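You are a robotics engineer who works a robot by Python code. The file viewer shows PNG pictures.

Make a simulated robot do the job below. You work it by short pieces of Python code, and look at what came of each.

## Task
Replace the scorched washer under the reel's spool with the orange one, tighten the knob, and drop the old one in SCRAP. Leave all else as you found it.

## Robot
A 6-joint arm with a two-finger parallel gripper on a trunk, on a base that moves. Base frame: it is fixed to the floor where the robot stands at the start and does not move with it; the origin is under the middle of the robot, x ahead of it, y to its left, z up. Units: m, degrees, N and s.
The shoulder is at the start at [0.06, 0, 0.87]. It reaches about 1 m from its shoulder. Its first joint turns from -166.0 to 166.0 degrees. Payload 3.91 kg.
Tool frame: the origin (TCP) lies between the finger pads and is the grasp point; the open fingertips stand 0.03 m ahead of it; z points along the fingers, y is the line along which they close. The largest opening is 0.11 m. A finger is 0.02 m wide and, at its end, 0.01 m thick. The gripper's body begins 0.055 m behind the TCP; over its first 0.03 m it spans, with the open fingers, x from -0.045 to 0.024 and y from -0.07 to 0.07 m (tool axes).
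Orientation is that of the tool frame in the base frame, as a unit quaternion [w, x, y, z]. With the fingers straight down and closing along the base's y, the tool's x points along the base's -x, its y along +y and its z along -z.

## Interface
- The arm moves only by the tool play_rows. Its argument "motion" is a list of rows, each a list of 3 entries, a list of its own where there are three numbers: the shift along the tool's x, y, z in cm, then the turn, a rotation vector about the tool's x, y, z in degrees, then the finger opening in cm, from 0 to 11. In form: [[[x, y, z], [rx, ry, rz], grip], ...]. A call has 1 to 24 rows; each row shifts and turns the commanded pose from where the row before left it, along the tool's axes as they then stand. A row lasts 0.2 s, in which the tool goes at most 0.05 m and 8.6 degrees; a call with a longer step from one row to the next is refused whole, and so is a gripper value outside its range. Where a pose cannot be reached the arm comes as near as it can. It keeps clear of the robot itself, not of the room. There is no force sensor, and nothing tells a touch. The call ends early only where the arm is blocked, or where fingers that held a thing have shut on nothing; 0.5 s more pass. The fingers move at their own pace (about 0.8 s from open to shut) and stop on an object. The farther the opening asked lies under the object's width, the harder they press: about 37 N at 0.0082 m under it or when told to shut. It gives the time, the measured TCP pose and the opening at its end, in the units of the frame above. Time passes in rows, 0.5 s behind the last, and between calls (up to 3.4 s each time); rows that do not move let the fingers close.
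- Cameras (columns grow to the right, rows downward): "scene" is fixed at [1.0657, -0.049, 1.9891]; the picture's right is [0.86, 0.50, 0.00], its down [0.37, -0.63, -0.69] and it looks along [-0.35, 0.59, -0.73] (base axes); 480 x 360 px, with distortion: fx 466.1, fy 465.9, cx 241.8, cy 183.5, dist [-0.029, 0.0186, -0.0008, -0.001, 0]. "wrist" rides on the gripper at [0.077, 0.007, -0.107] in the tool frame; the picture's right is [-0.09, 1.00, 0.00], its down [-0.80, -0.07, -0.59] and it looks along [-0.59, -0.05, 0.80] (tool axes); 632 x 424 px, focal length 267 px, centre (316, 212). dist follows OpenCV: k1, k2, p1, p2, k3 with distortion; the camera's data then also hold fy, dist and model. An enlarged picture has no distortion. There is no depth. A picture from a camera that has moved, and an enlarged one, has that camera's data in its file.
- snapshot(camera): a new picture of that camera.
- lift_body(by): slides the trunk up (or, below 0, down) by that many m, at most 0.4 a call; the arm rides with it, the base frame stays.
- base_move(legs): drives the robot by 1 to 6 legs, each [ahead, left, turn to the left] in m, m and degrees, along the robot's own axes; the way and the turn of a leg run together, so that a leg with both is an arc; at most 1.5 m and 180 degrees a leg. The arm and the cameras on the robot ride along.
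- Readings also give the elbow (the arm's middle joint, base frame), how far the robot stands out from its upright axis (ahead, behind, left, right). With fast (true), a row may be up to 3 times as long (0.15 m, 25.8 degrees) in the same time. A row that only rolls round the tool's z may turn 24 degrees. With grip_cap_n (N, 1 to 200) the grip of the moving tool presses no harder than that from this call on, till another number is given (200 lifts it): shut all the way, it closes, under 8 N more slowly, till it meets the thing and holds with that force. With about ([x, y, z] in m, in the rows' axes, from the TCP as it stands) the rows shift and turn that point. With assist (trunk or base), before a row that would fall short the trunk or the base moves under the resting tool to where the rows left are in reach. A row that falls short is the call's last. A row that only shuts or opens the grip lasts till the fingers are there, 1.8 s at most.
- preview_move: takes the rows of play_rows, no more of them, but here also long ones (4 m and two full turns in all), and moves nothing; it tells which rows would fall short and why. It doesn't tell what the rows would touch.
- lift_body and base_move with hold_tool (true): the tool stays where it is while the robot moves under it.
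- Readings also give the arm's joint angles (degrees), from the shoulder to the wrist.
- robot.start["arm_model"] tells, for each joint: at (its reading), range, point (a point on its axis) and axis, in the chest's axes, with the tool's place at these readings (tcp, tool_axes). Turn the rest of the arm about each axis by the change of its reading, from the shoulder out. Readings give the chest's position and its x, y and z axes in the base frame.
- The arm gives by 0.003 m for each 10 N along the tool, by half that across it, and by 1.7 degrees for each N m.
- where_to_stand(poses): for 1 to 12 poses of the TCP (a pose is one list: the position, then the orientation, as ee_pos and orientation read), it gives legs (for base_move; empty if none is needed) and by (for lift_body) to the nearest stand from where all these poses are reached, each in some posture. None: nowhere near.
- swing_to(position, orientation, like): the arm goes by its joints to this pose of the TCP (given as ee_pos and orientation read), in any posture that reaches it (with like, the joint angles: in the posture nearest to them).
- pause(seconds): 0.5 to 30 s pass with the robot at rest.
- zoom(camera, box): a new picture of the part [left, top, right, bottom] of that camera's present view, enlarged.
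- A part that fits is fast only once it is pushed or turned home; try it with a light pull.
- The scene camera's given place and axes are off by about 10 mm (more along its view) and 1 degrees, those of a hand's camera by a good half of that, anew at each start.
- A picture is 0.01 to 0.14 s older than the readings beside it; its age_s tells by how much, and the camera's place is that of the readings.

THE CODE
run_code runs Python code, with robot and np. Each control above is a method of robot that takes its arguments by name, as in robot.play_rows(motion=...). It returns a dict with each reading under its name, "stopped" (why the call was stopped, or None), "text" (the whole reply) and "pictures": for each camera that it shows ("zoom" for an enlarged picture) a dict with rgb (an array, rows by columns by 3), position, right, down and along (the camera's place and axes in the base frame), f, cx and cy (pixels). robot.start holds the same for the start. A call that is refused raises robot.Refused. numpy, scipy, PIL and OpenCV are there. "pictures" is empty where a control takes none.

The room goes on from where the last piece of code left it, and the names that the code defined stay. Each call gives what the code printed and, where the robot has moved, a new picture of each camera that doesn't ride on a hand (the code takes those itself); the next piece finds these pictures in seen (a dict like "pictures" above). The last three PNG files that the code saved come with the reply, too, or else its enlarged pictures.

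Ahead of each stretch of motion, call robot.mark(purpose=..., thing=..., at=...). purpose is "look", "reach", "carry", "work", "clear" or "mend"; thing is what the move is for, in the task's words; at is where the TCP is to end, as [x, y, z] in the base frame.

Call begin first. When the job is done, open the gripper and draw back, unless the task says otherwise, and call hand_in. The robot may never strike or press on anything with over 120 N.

Request:
begin()

```text
The code runs in /workdir/runs/start0.
t: 0.0
ee_pos: [0.5012, 0.343, 1.1476]
orientation: [0.0, 0.002, 1.0, -0.001]
width: 0.11
joint angles: [-44.6, 34.9, 0.0, 30.8, 0.0, 114.3, 44.7]
elbow: [0.2042, 0.1436, 1.2502]
trunk travel left (down, up): [-0.285, 0.255]
robot x, y, heading: [0.0027, -0.0013, -0.0]
stands out: [0.552, 0.28, 0.446, 0.28]
chest position: [-0.0004, 0.0017, 0.8707]
chest axes: [[1.0, 0.0, -0.0009], [0.0, 1.0, -0.0013], [0.0009, 0.0013, 1.0]]
at 0 s; pictures: scene
```

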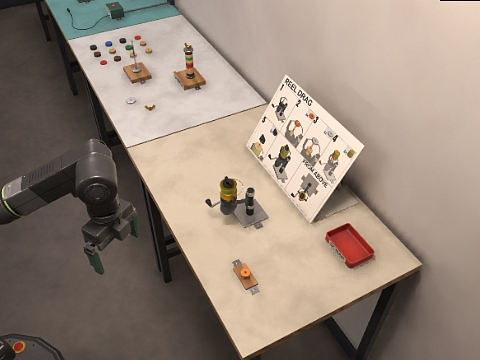

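```python
print(robot.start.keys())
print(robot.start['arm_model'])
for k,v in robot.start['pictures'].items(): print(k,{a:b for a,b in v.items() if a!='rgb'})
z1=robot.zoom(camera="scene",box=[240,65,380,230])
z2=robot.zoom(camera="scene",box=[195,165,285,235])
z3=robot.zoom(camera="scene",box=[215,245,285,300])
```

```text
dict_keys(['stopped', 'text', 't', 'ee_pos', 'orientation', 'width', 'joint angles', 'elbow', 'trunk travel left (down, up)', 'robot x, y, heading', 'stands out', 'chest position', 'chest axes', 'pictures', 'arm_model'])
{'at': [-44.57, 34.86, 0.0, 30.8, 0.01, 114.34, 44.74], 'range': [[-164.0, 164.0], [-84.0, 118.0], [0.0, 0.0], [2.0, 152.0], [-164.0, 164.0], [-115.0, 115.0], [-172.0, 172.0]], 'point': [[0.0594, -0.0009, -0.1798], [0.0593, -0.0011, 0.0002], [0.1117, 0.0505, 0.1061], [0.2048, 0.1421, 0.3819], [0.2942, 0.2302, 0.384], [0.4987, 0.3402, 0.4853], [0.4988, 0.3403, 0.4153]], 'axis': [[0.0009, 0.0013, -1.0], [-0.7018, 0.7124, 0.0003], [0.0, 0.0, 0.0], [-0.7018, 0.7124, 0.0003], [0.6487, 0.6388, 0.4136], [-0.7018, 0.7124, 0.0004], [0.0009, 0.0015, -1.0]], 'slides': [False, False, False, False, False, False, False], 'tcp': [0.4989, 0.3405, 0.2803], 'tool_axes': [[-1.0, 0.003, -0.0009], [0.003, 1.0, 0.0015], [0.0009, 0.0015, -1.0]]}
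scene {'position': array([ 1.0657, -0.049 ,  1.9891]), 'right': array([0.864 , 0.5034, 0.    ]), 'down': array([ 0.3651, -0.6266, -0.6885]), 'along': array([-0.3466,  0.5949, -0.7253]), 'f': 466.1, 'cx': 241.8, 'cy': 183.5, 'fy': 465.9, 'dist': array([-0.029 ,  0.0186, -0.0008, -0.001 ,  0.    ]), 'model': 'radial', 'age_s': 0.021}
wrist {'position': array([0.4235, 0.3489, 1.2555]), 'right': array([ 0.0901,  0.996 , -0.0015]), 'down': array([ 0.8011, -0.0716,  0.5943]), 'along': array([ 0.5918, -0.0548, -0.8042]), 'f': 267.1, 'cx': 316.0, 'cy': 212.0, 'age_s': 0.04}
at 0 s; pictures: 002_zoom.png, 003_zoom.png, 004_zoom.png
```

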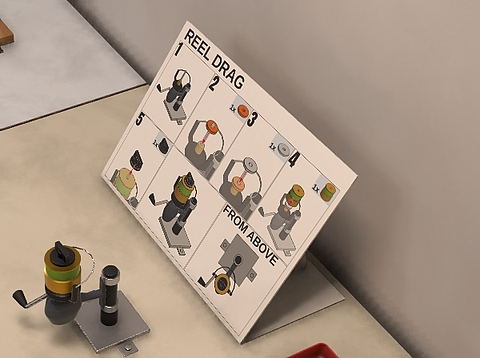

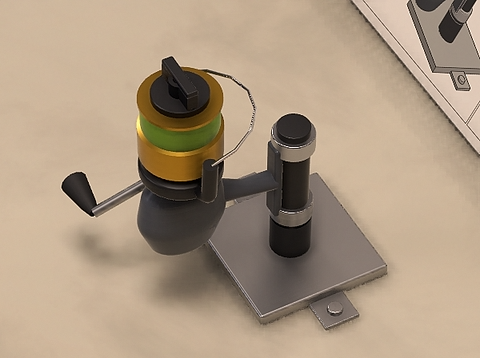

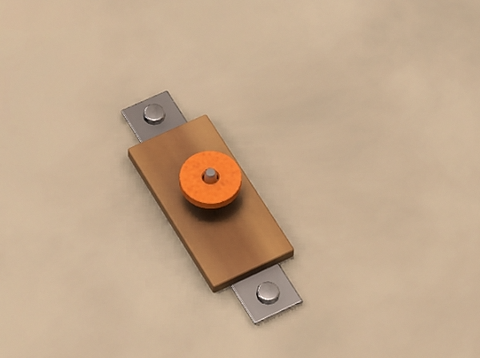

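```python
z1=robot.zoom(camera="scene",box=[262,85,342,155])
z2=robot.zoom(camera="scene",box=[295,120,375,190])
z3=robot.zoom(camera="scene",box=[240,115,320,195])
```

```text
at 0 s; pictures: 005_zoom.png, 006_zoom.png, 007_zoom.png
```

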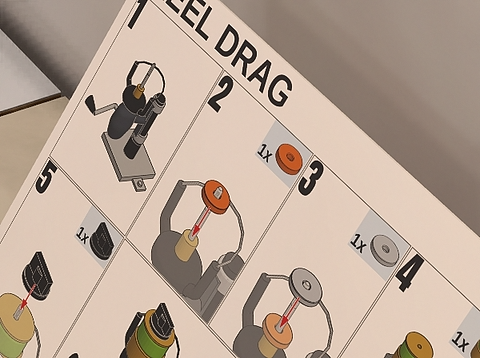

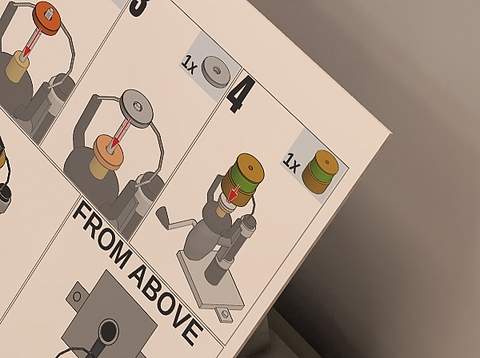

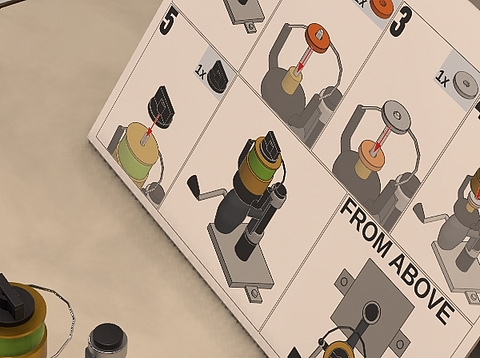

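```python
from PIL import Image
z1=robot.zoom(camera="scene",box=[310,210,390,280])
Image.fromarray(z1['pictures']['zoom']['rgb']).save('a.png')
z2=robot.zoom(camera="scene",box=[260,150,350,230])
Image.fromarray(z2['pictures']['zoom']['rgb']).save('b.png')
w=robot.snapshot(camera="wrist")
Image.fromarray(w['pictures']['wrist']['rgb']).save('c.png')
print({a:b for a,b in z1['pictures']['zoom'].items() if a!='rgb'})
```

```text
{'position': array([ 1.0657, -0.049 ,  1.9891]), 'right': array([0.864 , 0.5034, 0.    ]), 'down': array([ 0.3651, -0.6266, -0.6885]), 'along': array([-0.3466,  0.5949, -0.7253]), 'f': 2369.5, 'cx': -312.4, 'cy': -135.2, 'age_s': 0.021}
at 0 s; pictures: a.png, b.png, c.png
```

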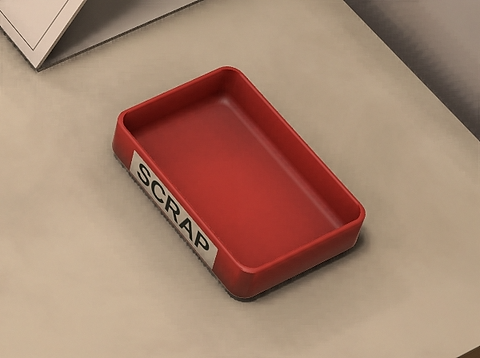

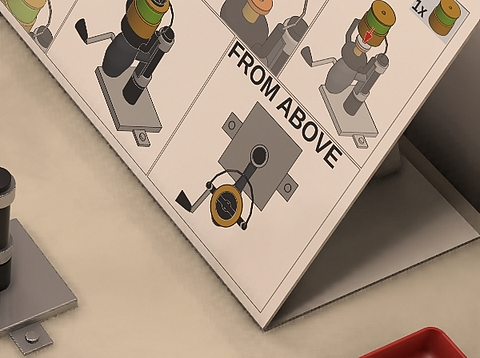

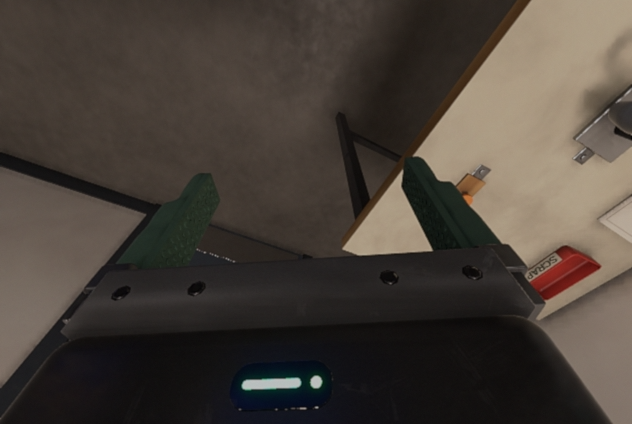

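```python
import cv2
from scipy.spatial.transform import Rotation as R
from scipy.optimize import least_squares
np.set_printoptions(precision=4,suppress=True,linewidth=160)
def ray(p,u,v):
    x=(u-p['cx'])/p['f']; y=(v-p['cy'])/p.get('fy',p['f'])
    if 'dist' in p:
        K=np.array([[p['f'],0,p['cx']],[0,p['fy'],p['cy']],[0,0,1]])
        x,y=cv2.undistortPoints(np.array([[[u,v]]],float),K,np.array(p['dist']))[0,0]
    d=x*np.array(p['right'])+y*np.array(p['down'])+np.array(p['along'])
    return np.array(p['position']),d/np.linalg.norm(d)
def tri(rays):
    A=np.zeros((3,3));b=np.zeros(3)
    for o,d in rays:
        M=np.eye(3)-np.outer(d,d);A+=M;b+=M@o
    X=np.linalg.solve(A,b)
    return X,[np.linalg.norm(np.cross(X-o,d)) for o,d in rays]
def onz(p,u,v,z):
    o,d=ray(p,u,v);return o+d*(z-o[2])/d[2]
def proj(p,X):
    q=np.array(X)-p['position'];z=q@p['along']
    return np.stack([p['cx']+p['f']*(q@p['right'])/z,p['cy']+p.get('fy',p['f'])*(q@p['down'])/z],-1)
def save(p,n,s=1):
    im=Image.fromarray(p['rgb'] if isinstance(p,dict) else p)
    if s!=1: im=im.resize((int(im.width*s),int(im.height*s)),Image.LANCZOS)
    im.save(n)
def Z(cam,box): return robot.zoom(camera=cam,box=[int(b) for b in box])['pictures']['zoom']
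S0=robot.start['pictures']['scene'];W0=robot.start['pictures']['wrist']
Sreel=Z('scene',[195,165,285,235]);Sor=Z('scene',[215,245,285,300]);Stray=Z('scene',[310,210,390,280])
Wa=Z('wrist',[425,145,530,215]);Wb=Z('wrist',[527,100,632,170]);Wc=Z('wrist',[510,230,615,300])
save(Wa,'a.png');save(Wb,'b.png');save(Wc,'c.png')
print(tri([ray(S0,243,358),ray(W0,343,249)]))
print(tri([ray(Sor,154,112),ray(W0,483,171)]))
print(tri([ray(Sreel,335,308),ray(W0,582,157)]))
```

```text
(array([0.8258, 0.3692, 0.8474]), [np.float64(6.758890337876901e-05), np.float64(6.758890337887362e-05)])
(array([0.6646, 0.6123, 0.8429]), [np.float64(0.0026092624891653794), np.float64(0.0026092624891656245)])
(array([0.6524, 0.7661, 0.8436]), [np.float64(0.0037733233088857996), np.float64(0.003773323308885789)])
at 0 s; pictures: a.png, b.png, c.png
```

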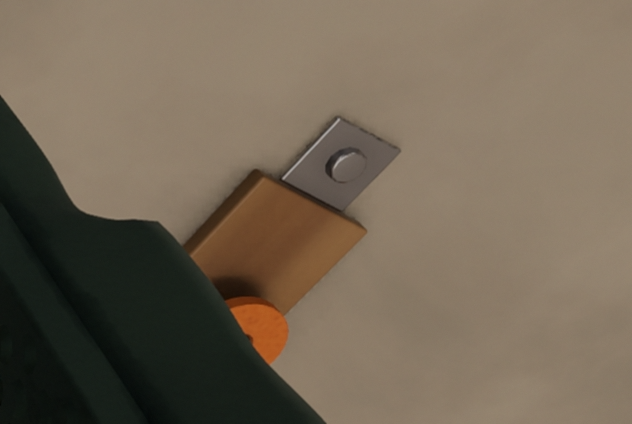

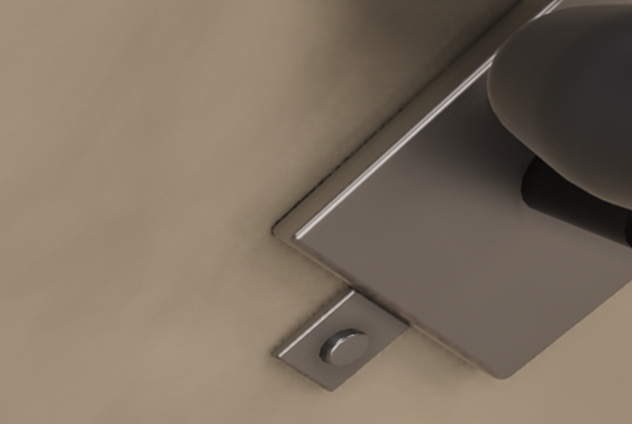

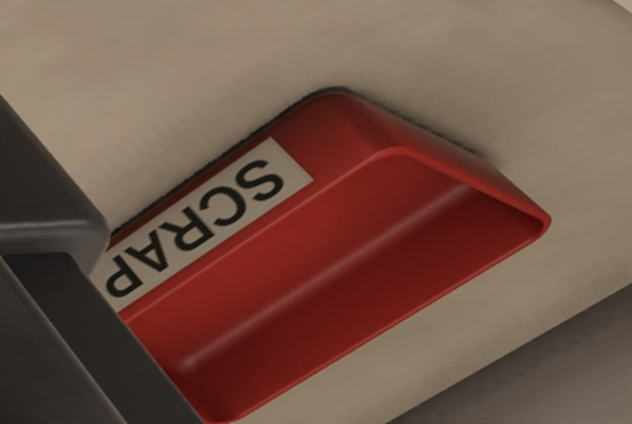

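```python
zt=0.843
print(tri([ray(Sor,154,112),ray(Wa,348,166)]))
print(tri([ray(Sreel,335,308),ray(Wb,347,349)]))
print(tri([ray(Stray,118,117),ray(Wc,395,150)]),tri([ray(Stray,231,66),ray(Wc,551,222)]))
for n,(u,v) in dict(c1=(243,358),c2=(421,265),c3=(127,149),c4=(266,104),card1=(247,147),card2=(310,223)).items(): print(n,onz(S0,u,v,zt))
for n,(u,v) in dict(p1=(262,317),p2=(387,265),p3=(317,173),post=(290,243)).items(): print(n,onz(Sreel,u,v,zt+0.008))
for z in [0.95,0.97,0.99,1.01,1.03]: print(z,'knob',onz(Sreel,180,76,z),'posttop',onz(Sreel,293,127,z))
for z in [0.86,0.88,0.9]: print(z,'or',onz(Sor,210,177,z),'tray',onz(Stray,240,165,z))
print(onz(Sor,154,112,zt+.003),onz(Sor,268,291,zt+.003))
# top view
xs=np.arange(0.0,1.05,0.0015);ys=np.arange(1.3,0.3,-0.0015)
X,Y=np.meshgrid(xs,ys);P=np.stack([X,Y,np.full_like(X,zt)],-1)
uv=proj(S0,P).astype(np.float32)
im=cv2.remap(S0['rgb'],uv[...,0],uv[...,1],cv2.INTER_CUBIC)
for x in np.arange(0,1.05,.1): cv2.line(im,(int(x/.0015),0),(int(x/.0015),im.shape[0]),(0,0,255),1);cv2.putText(im,'%.1f'%x,(int(x/.0015),12),0,.4,(255,255,0))
for y in np.arange(.3,1.3,.1): cv2.line(im,(0,int((1.3-y)/.0015)),(im.shape[1],int((1.3-y)/.0015)),(0,0,255),1);cv2.putText(im,'%.1f'%y,(0,int((1.3-y)/.0015)),0,.4,(255,255,0))
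save(im,'a.png')
Sreel2=Z('scene',[208,170,252,203]);save(Sreel2,'b.png',1.5)
```

```text
(array([0.6656, 0.6108, 0.8457]), [np.float64(0.0026874450050232025), np.float64(0.0026874450050229314)])
(array([0.6526, 0.7661, 0.8464]), [np.float64(0.005373151086807338), np.float64(0.00537315108680735)])
(array([0.853 , 0.8225, 0.8752]), [np.float64(0.005898627048468976), np.float64(0.005898627048469071)]) (array([0.896 , 0.894 , 0.8736]), [np.float64(0.006292801281577365), np.float64(0.006292801281577277)])
c1 [0.8249 0.3707 0.843 ]
c2 [1.136  0.8707 0.843 ]
c3 [0.0686 0.8301 0.843 ]
c4 [0.3792 1.324  0.843 ]
card1 [0.4416 1.06   0.843 ]
card2 [0.7893 0.851  0.843 ]
p1 [0.6221 0.7282 0.851 ]
p2 [0.6683 0.8021 0.851 ]
p3 [0.5942 0.8467 0.851 ]
post [0.608  0.7874 0.851 ]
0.95 knob [0.5253 0.7956 0.95  ] posttop [0.6051 0.7935 0.95  ]
0.97 knob [0.5357 0.7794 0.97  ] posttop [0.614  0.7773 0.97  ]
0.99 knob [0.5461 0.7631 0.99  ] posttop [0.6229 0.761  0.99  ]
1.01 knob [0.5565 0.7469 1.01  ] posttop [0.6317 0.7448 1.01  ]
1.03 knob [0.5669 0.7306 1.03  ] posttop [0.6406 0.7286 1.03  ]
0.86 or [0.7095 0.5828 0.86  ] tray [0.9282 0.8304 0.86  ]
0.88 or [0.7159 0.5716 0.88  ] tray [0.9307 0.8149 0.88  ]
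0.9 or [0.7222 0.5604 0.9   ] tray [0.9331 0.7993 0.9   ]
[0.6664 0.6075 0.846 ] [0.7551 0.5537 0.846 ]
at 0 s; pictures: a.png, b.png
```

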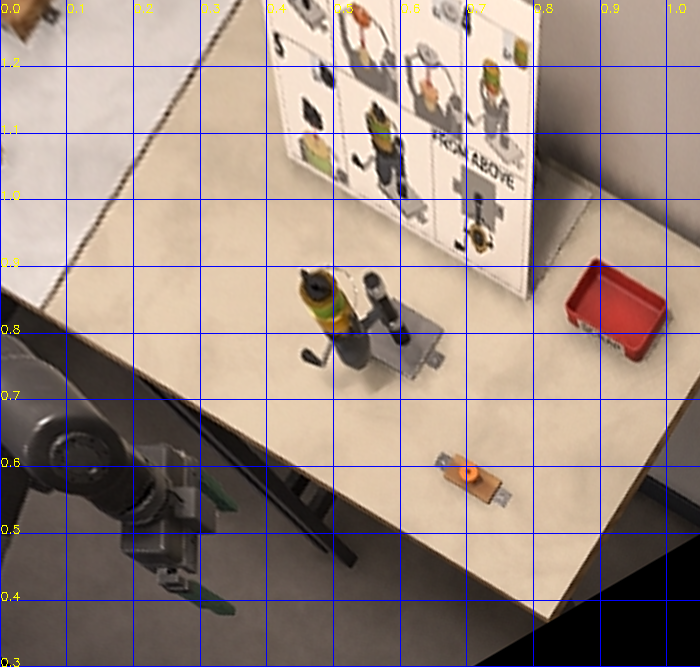

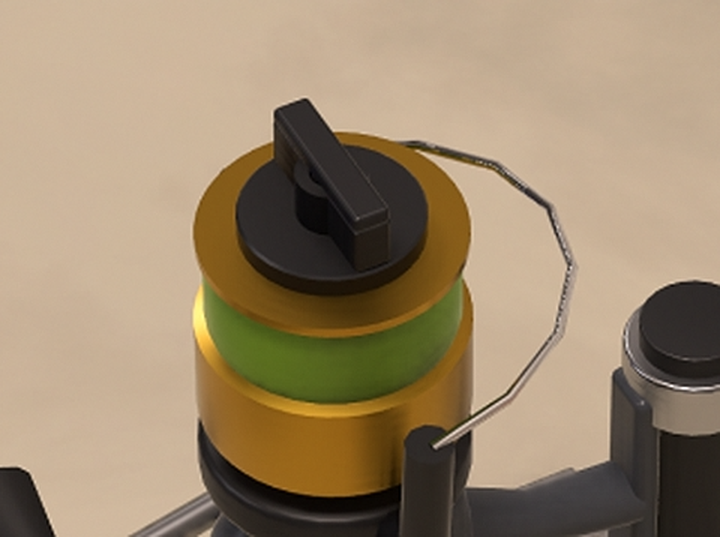

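```python
a=onz(Sreel2,293/1.5,106/1.5,1.035);b=onz(Sreel2,371/1.5,215/1.5,1.035)
print(a,b,np.linalg.norm(a-b),np.degrees(np.arctan2(*(a-b)[[1,0]])))
def show(r):
    print({k:r[k] for k in ['stopped','t','ee_pos','orientation','width','joint angles','robot x, y, heading','chest position'] if k in r})
robot.mark(purpose="reach",thing="knob",at=[0.57,0.727,1.05])
r=robot.base_move(legs=[[0.394,0.18,22]]);show(r)
w=robot.snapshot(camera='wrist');print(w['text']);save(w['pictures']['wrist'],'a.png',1.5)
```

```text
[0.5565 0.7346 1.035 ] [0.5821 0.7189 1.035 ] 0.029994995455897563 148.3738428382058
{'stopped': None, 't': 2.7, 'ee_pos': [0.6868, 0.7503, 1.1497], 'orientation': [-0.001, -0.191, 0.982, 0.0], 'width': 0.11, 'joint angles': [-44.6, 34.8, 0.0, 30.9, 0.0, 114.4, 44.7], 'robot x, y, heading': [0.3533, 0.2425, 22.1], 'chest position': [0.3548, 0.2447, 0.8701]}
taken
at 3 s; pictures: scene, a.png
```

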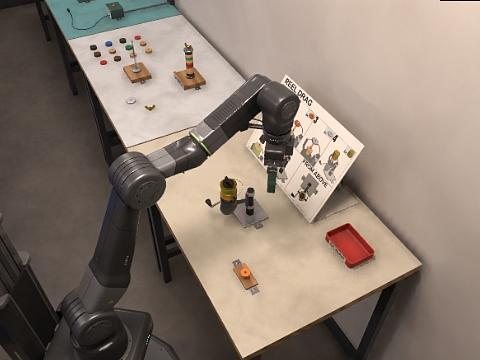

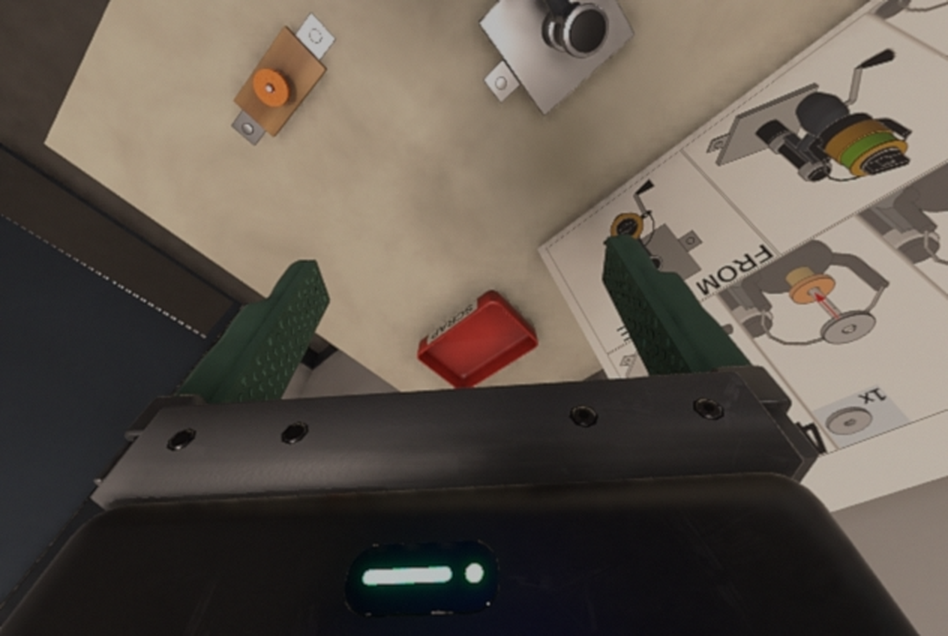

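```python
import time,pickle
def mosaic(cam='wrist',n=3,box=None):
    W,H=(632,424) if cam=='wrist' else (480,360)
    base=robot.snapshot(camera=cam)['pictures'][cam]
    f0,cx0,cy0=base['f'],base['cx'],base['cy']
    if box is None: box=[0,0,W,H]
    tw,th=int(np.ceil(W/n)),int(np.ceil(H/n))
    nx=int(np.ceil((box[2]-box[0])/tw));ny=int(np.ceil((box[3]-box[1])/th))
    out=np.zeros(((box[3]-box[1])*n,(box[2]-box[0])*n,3),np.uint8)
    F=f0*n;CX=(cx0-box[0])*n;CY=(cy0-box[1])*n
    for x in np.linspace(box[0],box[2]-tw,nx):
        for y in np.linspace(box[1],box[3]-th,ny):
            p=Z(cam,[int(x),int(y),int(x)+tw,int(y)+th]);s=F/p['f']
            M=np.array([[s,0,CX-.5-s*(p['cx']-.5)],[0,s,CY-.5-s*(p['cy']-.5)]])
            im=cv2.warpAffine(p['rgb'],M,out.shape[1::-1],flags=cv2.INTER_CUBIC,borderMode=cv2.BORDER_REPLICATE)
            m=cv2.warpAffine(np.ones(p['rgb'].shape[:2],np.uint8),M,out.shape[1::-1],flags=cv2.INTER_NEAREST)>0
            out[m]=im[m]
    q={k:base[k] for k in ['position','right','down','along']};q.update(rgb=out,f=F,cx=CX,cy=CY)
    return q
t0=time.time()
M1=mosaic();print(time.time()-t0)
r1=r
save(M1,'a.png')
Sg=Z('scene',[240,135,320,195]);save(Sg,'b.png',1.5)
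print({a:b for a,b in M1.items() if a!='rgb'});print({a:b for a,b in Wa.items() if a!='rgb'})
print(r['text'])
```

```text
5.803981065750122
{'position': array([0.6114, 0.7266, 1.256 ]), 'right': array([-0.2931,  0.9561, -0.0014]), 'down': array([0.769 , 0.2366, 0.5939]), 'along': array([ 0.5681,  0.173 , -0.8045]), 'f': 801.3000000000001, 'cx': 948.0, 'cy': 636.0}
{'position': array([0.4235, 0.3489, 1.2555]), 'right': array([ 0.0901,  0.996 , -0.0015]), 'down': array([ 0.8011, -0.0716,  0.5943]), 'along': array([ 0.5918, -0.0548, -0.8042]), 'f': 1607.9, 'cx': -656.1, 'cy': 404.6, 'age_s': 0.04}
t: 2.7
ee_pos: [0.6868, 0.7503, 1.1497]
orientation: [-0.001, -0.191, 0.982, 0.0]
width: 0.11
joint angles: [-44.6, 34.8, 0.0, 30.9, 0.0, 114.4, 44.7]
elbow: [0.4911, 0.4517, 1.2496]
trunk travel left (down, up): [-0.285, 0.255]
robot x, y, heading: [0.3533, 0.2425, 22.1]
stands out: [0.551, 0.28, 0.445, 0.28]
chest position: [0.3548, 0.2447, 0.8701]
chest axes: [[0.9254, 0.379, -0.0004], [-0.379, 0.9254, -0.0011], [0.0, 0.0012, 1.0]]
at 3 s; pictures: a.png, b.png
```

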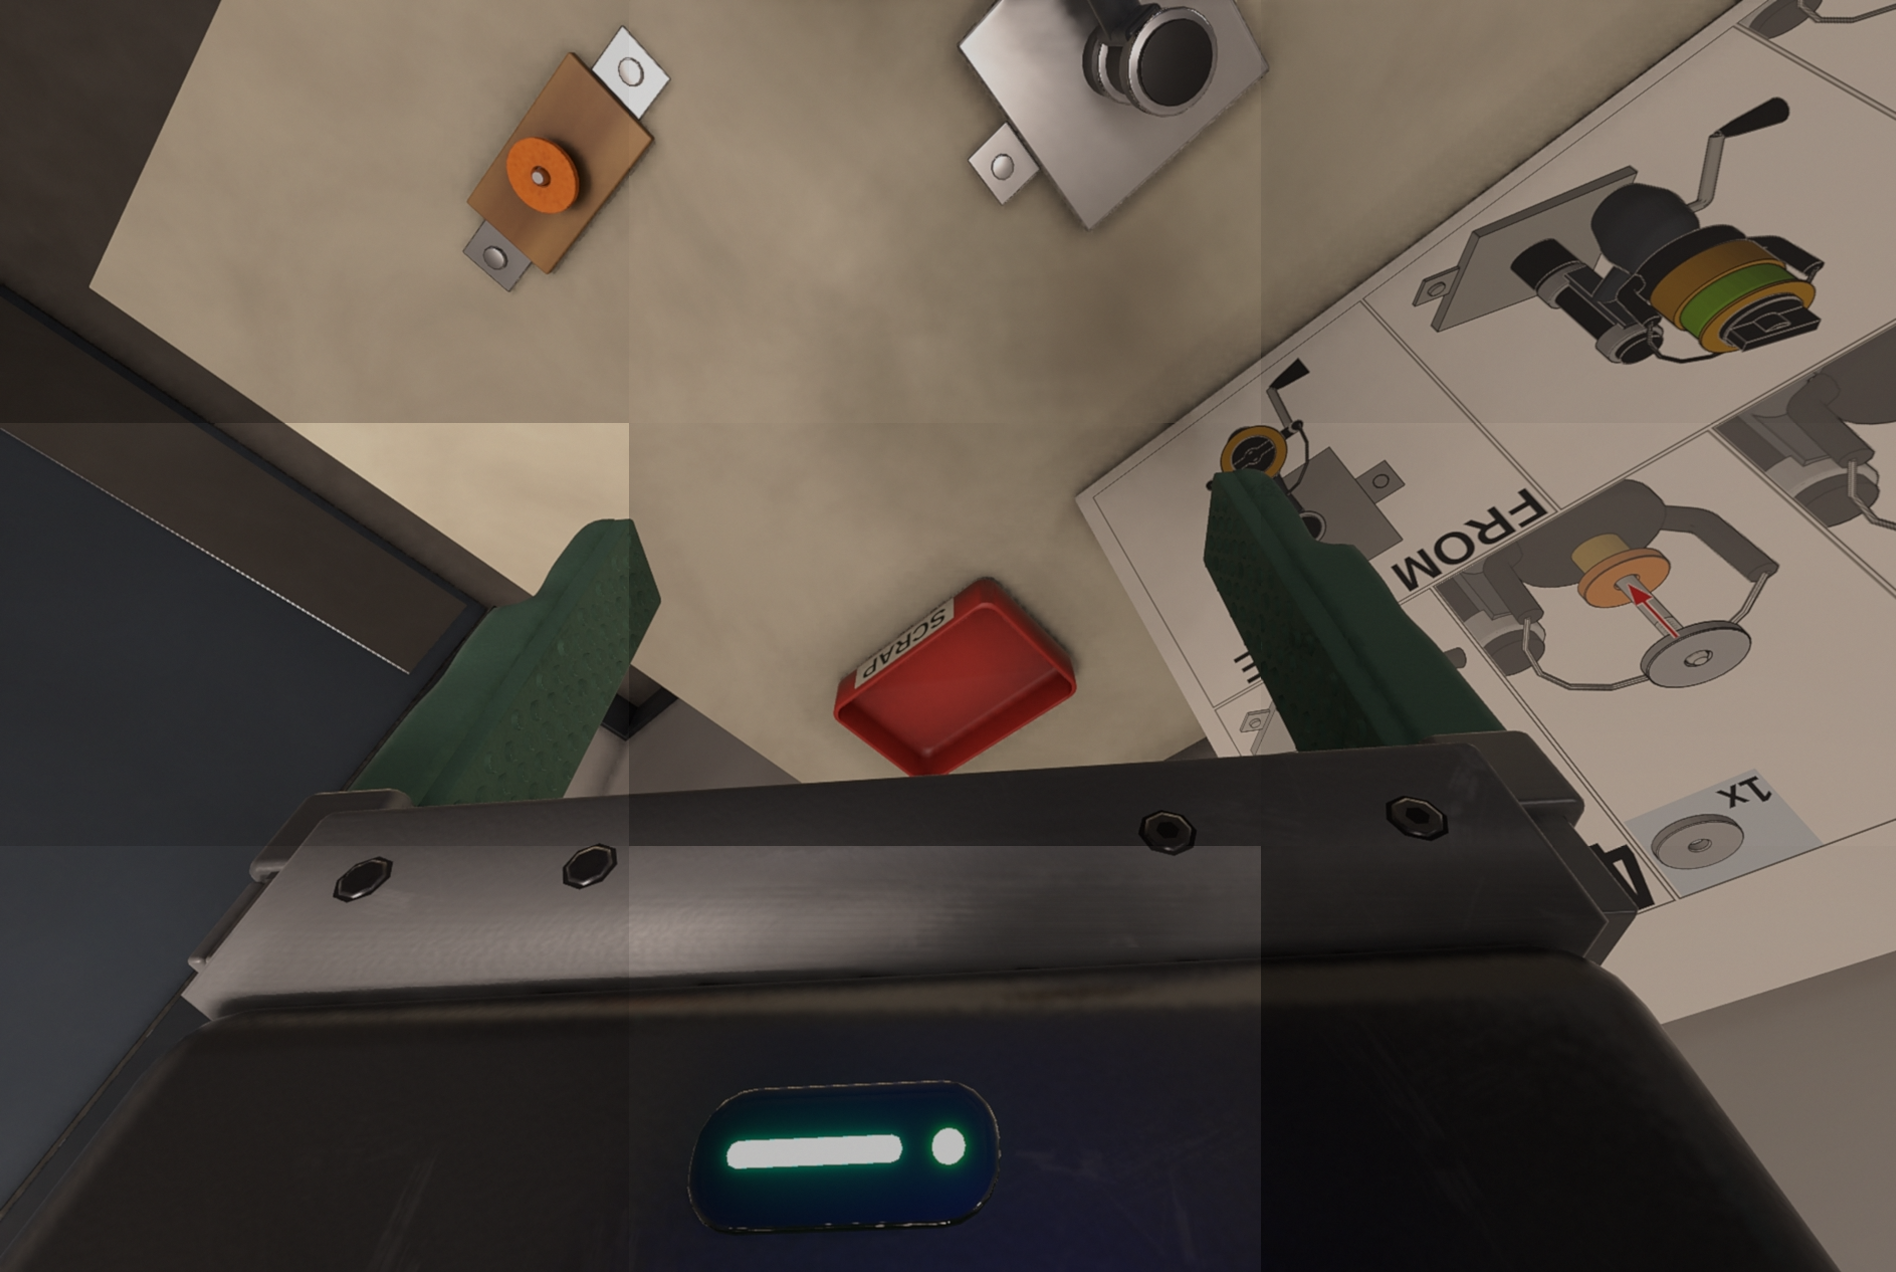

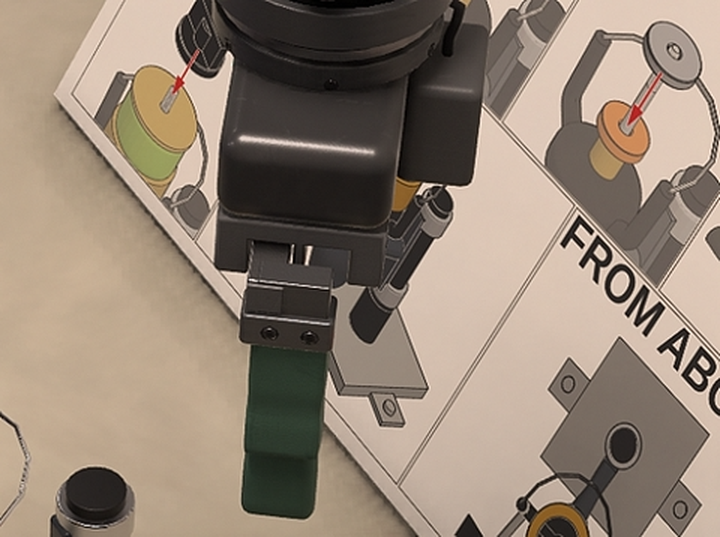

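```python
def Rtool(psi): return R.from_euler('z',psi,degrees=True).as_matrix()@np.diag([-1.,1,-1])
def Rq(q): return R.from_quat([q[1],q[2],q[3],q[0]]).as_matrix()
def camR(p): return np.stack([p['right'],p['down'],p['along']],1)
for rr,p in [(robot.start,W0),(r1,M1)]:
    Rt=Rq(rr['orientation']);print(Rt.T@(p['position']-rr['ee_pos']));print(Rt.T@camR(p))
Rc0=R.from_matrix([Rq(rr['orientation']).T@camR(p) for rr,p in [(robot.start,W0),(r1,M1)]]).mean().as_matrix()
tc0=np.mean([Rq(rr['orientation']).T@(p['position']-rr['ee_pos']) for rr,p in [(robot.start,W0),(r1,M1)]],0)
def withpose(p,Rm,t):
    q=dict(p);q.update(position=np.array(t),right=Rm[:,0],down=Rm[:,1],along=Rm[:,2]);return q
Mt=withpose(M1,Rc0,tc0)
print(proj(Mt,[[x,y,.03] for y in(-.055,.055) for x in (.01,-.01)]))
FL=Z('wrist',[130,160,235,230]);FR=Z('wrist',[385,145,490,215])
save(np.hstack([FL['rgb'],FR['rgb']]),'a.png',1.4)
print(tri([ray(Sreel,293,127),ray(M1,1175,62)]),tri([ray(Sreel,335,308),ray(M1,1002,166)]),tri([ray(Wb,347,349),ray(M1,1002,166)]),tri([ray(Wa,348,166),ray(M1,630,72)]),tri([ray(Sor,210,173),ray(M1,538,177)]),sep='\n')
C1=mosaic('wrist',6,[400,20,632,300]);save(C1['rgb'][::-1,::-1].copy(),'b.png',.8)
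```

```text
[ 0.0777  0.0054 -0.1079]
[[-0.0861 -0.8014 -0.592 ]
 [ 0.9964 -0.0696 -0.0508]
 [-0.0005 -0.5942  0.8043]]
[ 0.079   0.0063 -0.1061]
[[-0.0866 -0.8005 -0.5931]
 [ 0.9963 -0.0687 -0.0529]
 [ 0.0016 -0.5955  0.8033]]
[[ 663.3329  518.4974]
 [ 692.0544  604.3796]
 [1245.2715  472.8455]
 [1231.9017  565.1713]]
(array([0.5977, 0.7992, 0.94  ]), [np.float64(0.0038232184812489953), np.float64(0.0038232184812491783)])
(array([0.6494, 0.7643, 0.8369]), [np.float64(0.0031897747087093016), np.float64(0.0031897747087093397)])
(array([0.6453, 0.7603, 0.8593]), [np.float64(0.0005128053374160535), np.float64(0.0005128053374158659)])
(array([0.6581, 0.6054, 0.8591]), [np.float64(0.00021991071639266156), np.float64(0.00021991071639265445)])
(array([0.7084, 0.5765, 0.8707]), [np.float64(0.004062129331480569), np.float64(0.004062129331480632)])
at 3 s; pictures: a.png, b.png
```

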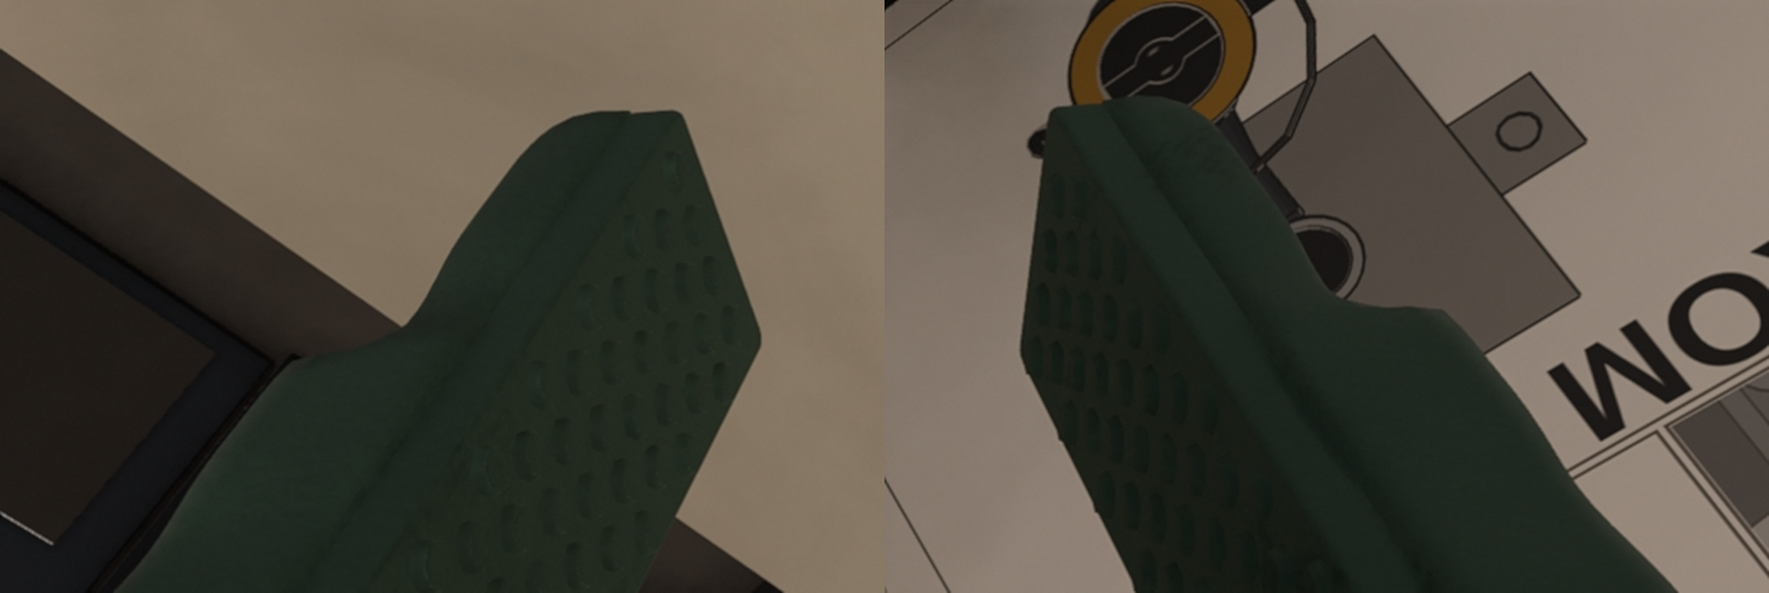

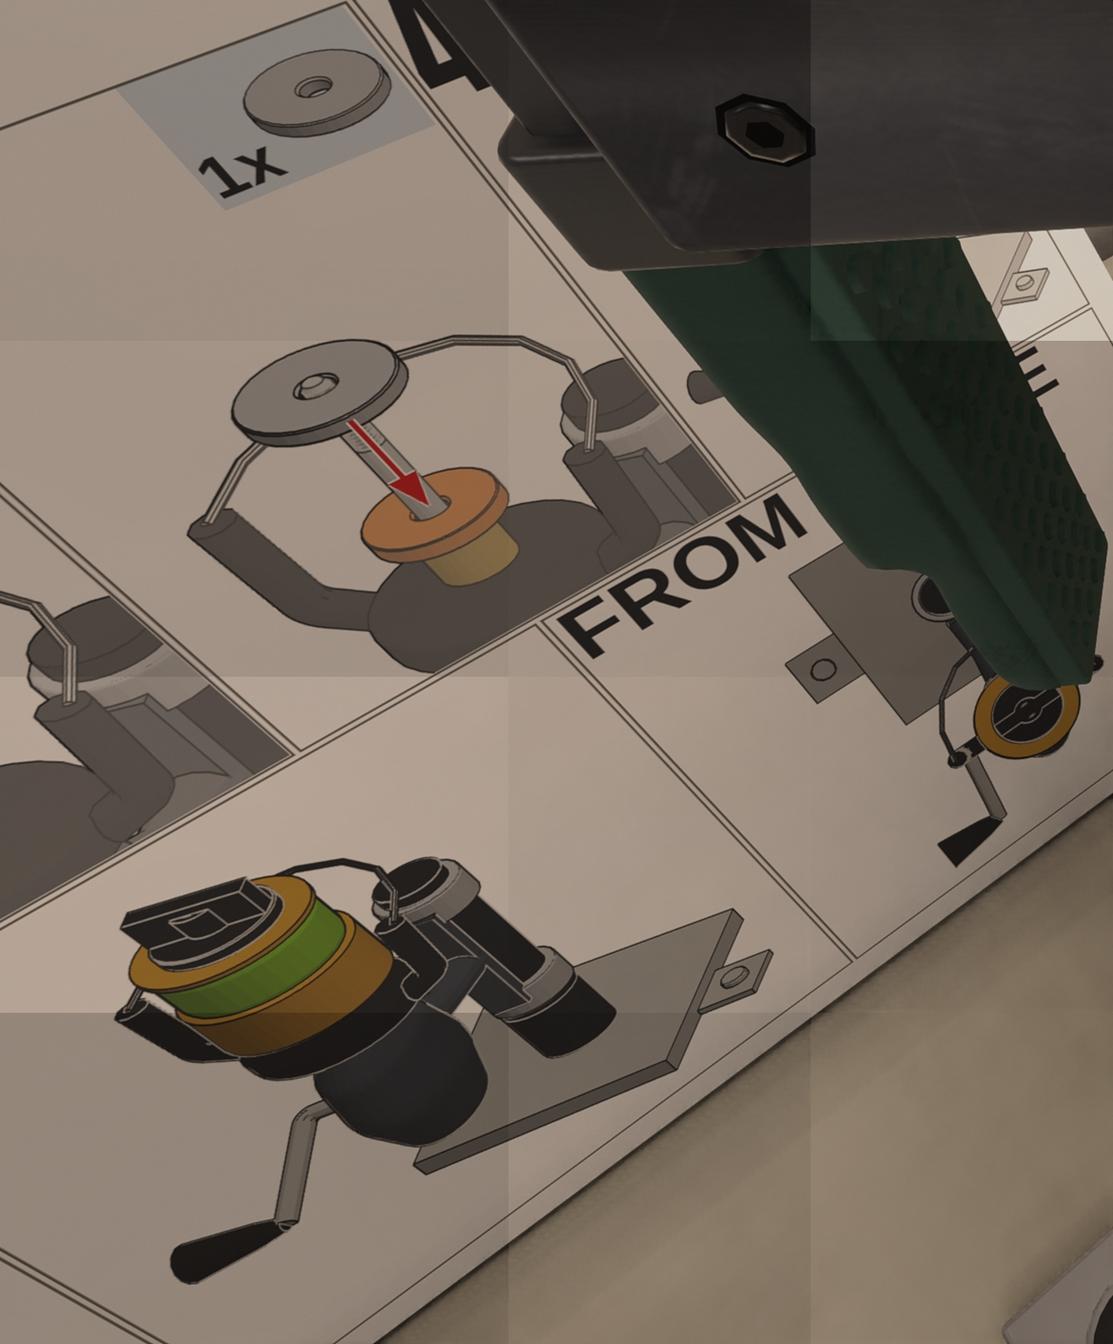

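```python
CMD=dict(p=np.array([0.6865,0.7503,1.1495]),R=Rtool(22.1),psi=22.1,g=11.0)
LOG=[]
def rows_from(poses):
    p,Rm=CMD['p'].copy(),CMD['R'].copy();rows=[]
    for (q,Rn,g) in poses:
        rows.append([(Rm.T@(q-p)*100).tolist(),R.from_matrix(Rm.T@Rn).as_rotvec(degrees=True).tolist(),float(g)])
        p,Rm=q,Rn
    return rows
def play(states,verbose=True,**kw):
    # states: x,y,z,psi,grip
    states=[np.array(s,float) for s in states]
    for i in range(0,len(states),24):
        ch=states[i:i+24]
        rows=rows_from([(s[:3],Rtool(s[3]),s[4]) for s in ch])
        rows=[[[round(v,5)+0. for v in a],[round(v,5)+0. for v in b],round(g,3)] for a,b,g in rows]
        r=robot.play_rows(motion=rows,**kw)
        s=ch[-1];CMD.update(p=s[:3].copy(),R=Rtool(s[3]),psi=s[3],g=s[4])
        LOG.append((s.copy(),{k:v for k,v in r.items() if k!='pictures'}))
        if r['stopped']: print(r['text']);raise RuntimeError('stopped')
    if verbose:
        dR=R.from_matrix(Rq(r['orientation'])@CMD['R'].T).as_rotvec(degrees=True)
        print('t',r['t'],'cmd',s,'err mm',(np.array(r['ee_pos'])-s[:3])*1e3,'deg',dR.round(2),'w',r['width'],'j',r['joint angles'],'chest z',r['chest position'][2])
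    return r
def cur(): return np.r_[CMD['p'],CMD['psi'],CMD['g']]
def seg(a,b,v=0.04,w=8.0,n=None):
    a=np.array(a,float);b=np.array(b,float)
    L=max(np.linalg.norm(b[:3]-a[:3])/v,abs(b[3]-a[3])/w,1e-6)
    if n is None: n=int(np.ceil(L+1)) if L>0.5 else 1
    wt=np.ones(n)
    if n>2: wt[0]=wt[-1]=.5
    return [a+(b-a)*t for t in np.cumsum(wt)/wt.sum()]
def view(n=3,box=None):
    m=mosaic('wrist',n,box);m['cmd']=cur();m['r']=LOG[-1][1];return m
M1['cmd']=cur();M1['r']=r1
robot.mark(purpose="reach",thing="knob",at=[0.57,0.727,1.05])
r=play(seg(cur(),[0.568,0.727,1.115,-31.6,5.0]))
print(r['pictures'].keys())
M2=view();save(M2,'a.png')
save(Z('scene',[180,130,290,212]),'b.png',1.5)
```

```text
t 5.1 cmd [  0.568   0.727   1.115 -31.6     5.   ] err mm [-0.3 -1.7  2.4] deg [-0.06 -0.22  0.17] w 0.0506 j [-56.4, 22.6, 0.0, 53.8, -0.1, 103.7, 110.2] chest z 0.8701
dict_keys([])
at 5 s; pictures: scene, a.png, b.png
```

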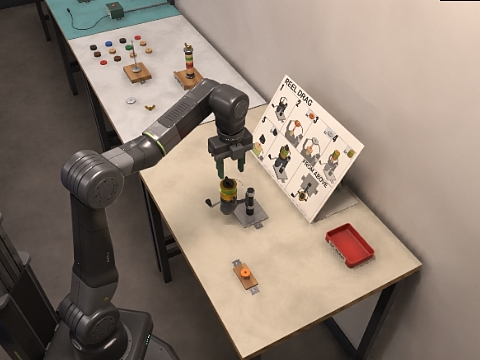

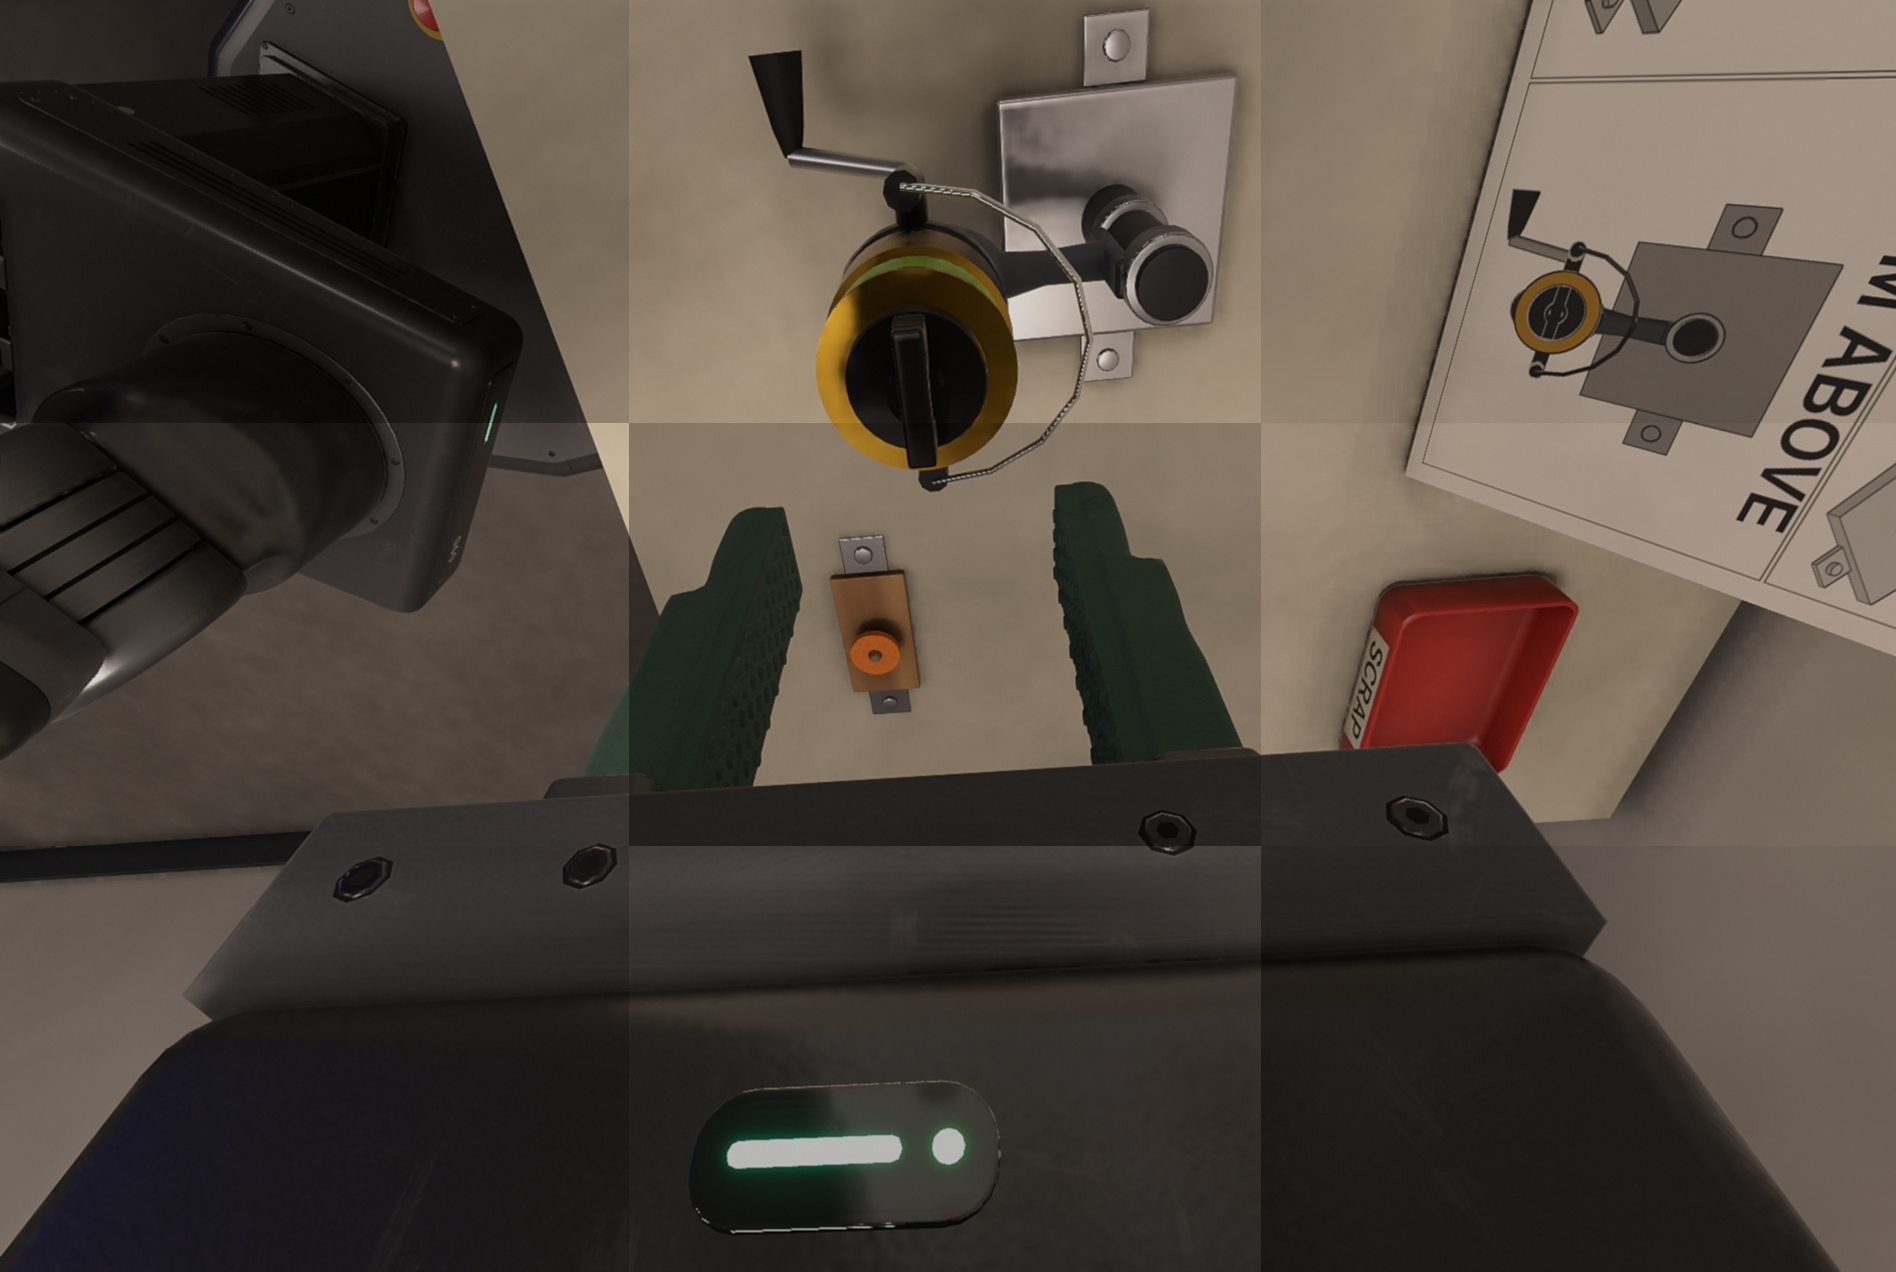

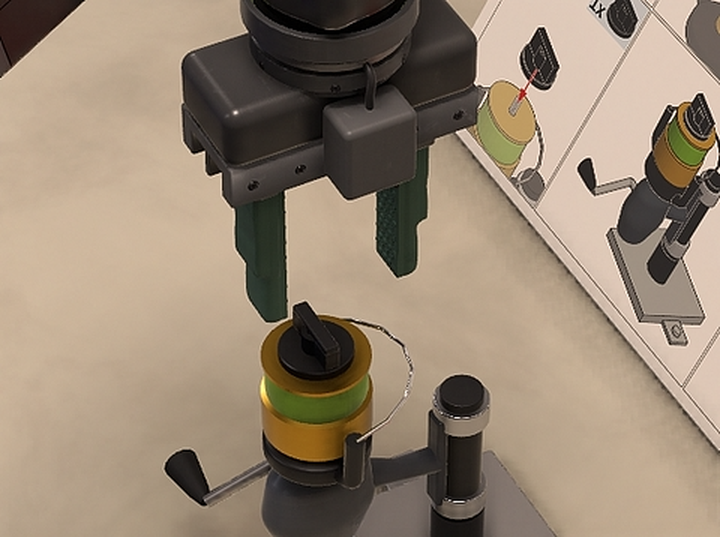

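```python
K2=view(6,[240,50,380,210]);save(K2,'a.png',1.5)
Sf2=Z('scene',[200,150,280,210]);save(Sf2,'b.png',3)
print(r['text']);print(M2['position'],Rtool(-31.6).T@(M2['position']-CMD['p']))
```

```text
t: 5.1
ee_pos: [0.5677, 0.7253, 1.1174]
orientation: [0.002, 0.271, 0.963, 0.0]
width: 0.0506
joint angles: [-56.4, 22.6, 0.0, 53.8, -0.1, 103.7, 110.2]
elbow: [0.4336, 0.3843, 1.2841]
joints allow a turn about the tool's z of: [60.0, -280.0]
trunk travel left (down, up): [-0.285, 0.255]
robot x, y, heading: [0.3534, 0.2426, 22.1]
stands out: [0.44, 0.28, 0.459, 0.28]
chest position: [0.3547, 0.2447, 0.8701]
chest axes: [[0.9255, 0.3788, -0.0003], [-0.3788, 0.9255, -0.0011], [-0.0001, 0.0012, 1.0]]
[0.5062 0.7707 1.2248] [ 0.0755  0.0048 -0.1098]
at 5 s; pictures: a.png, b.png
```

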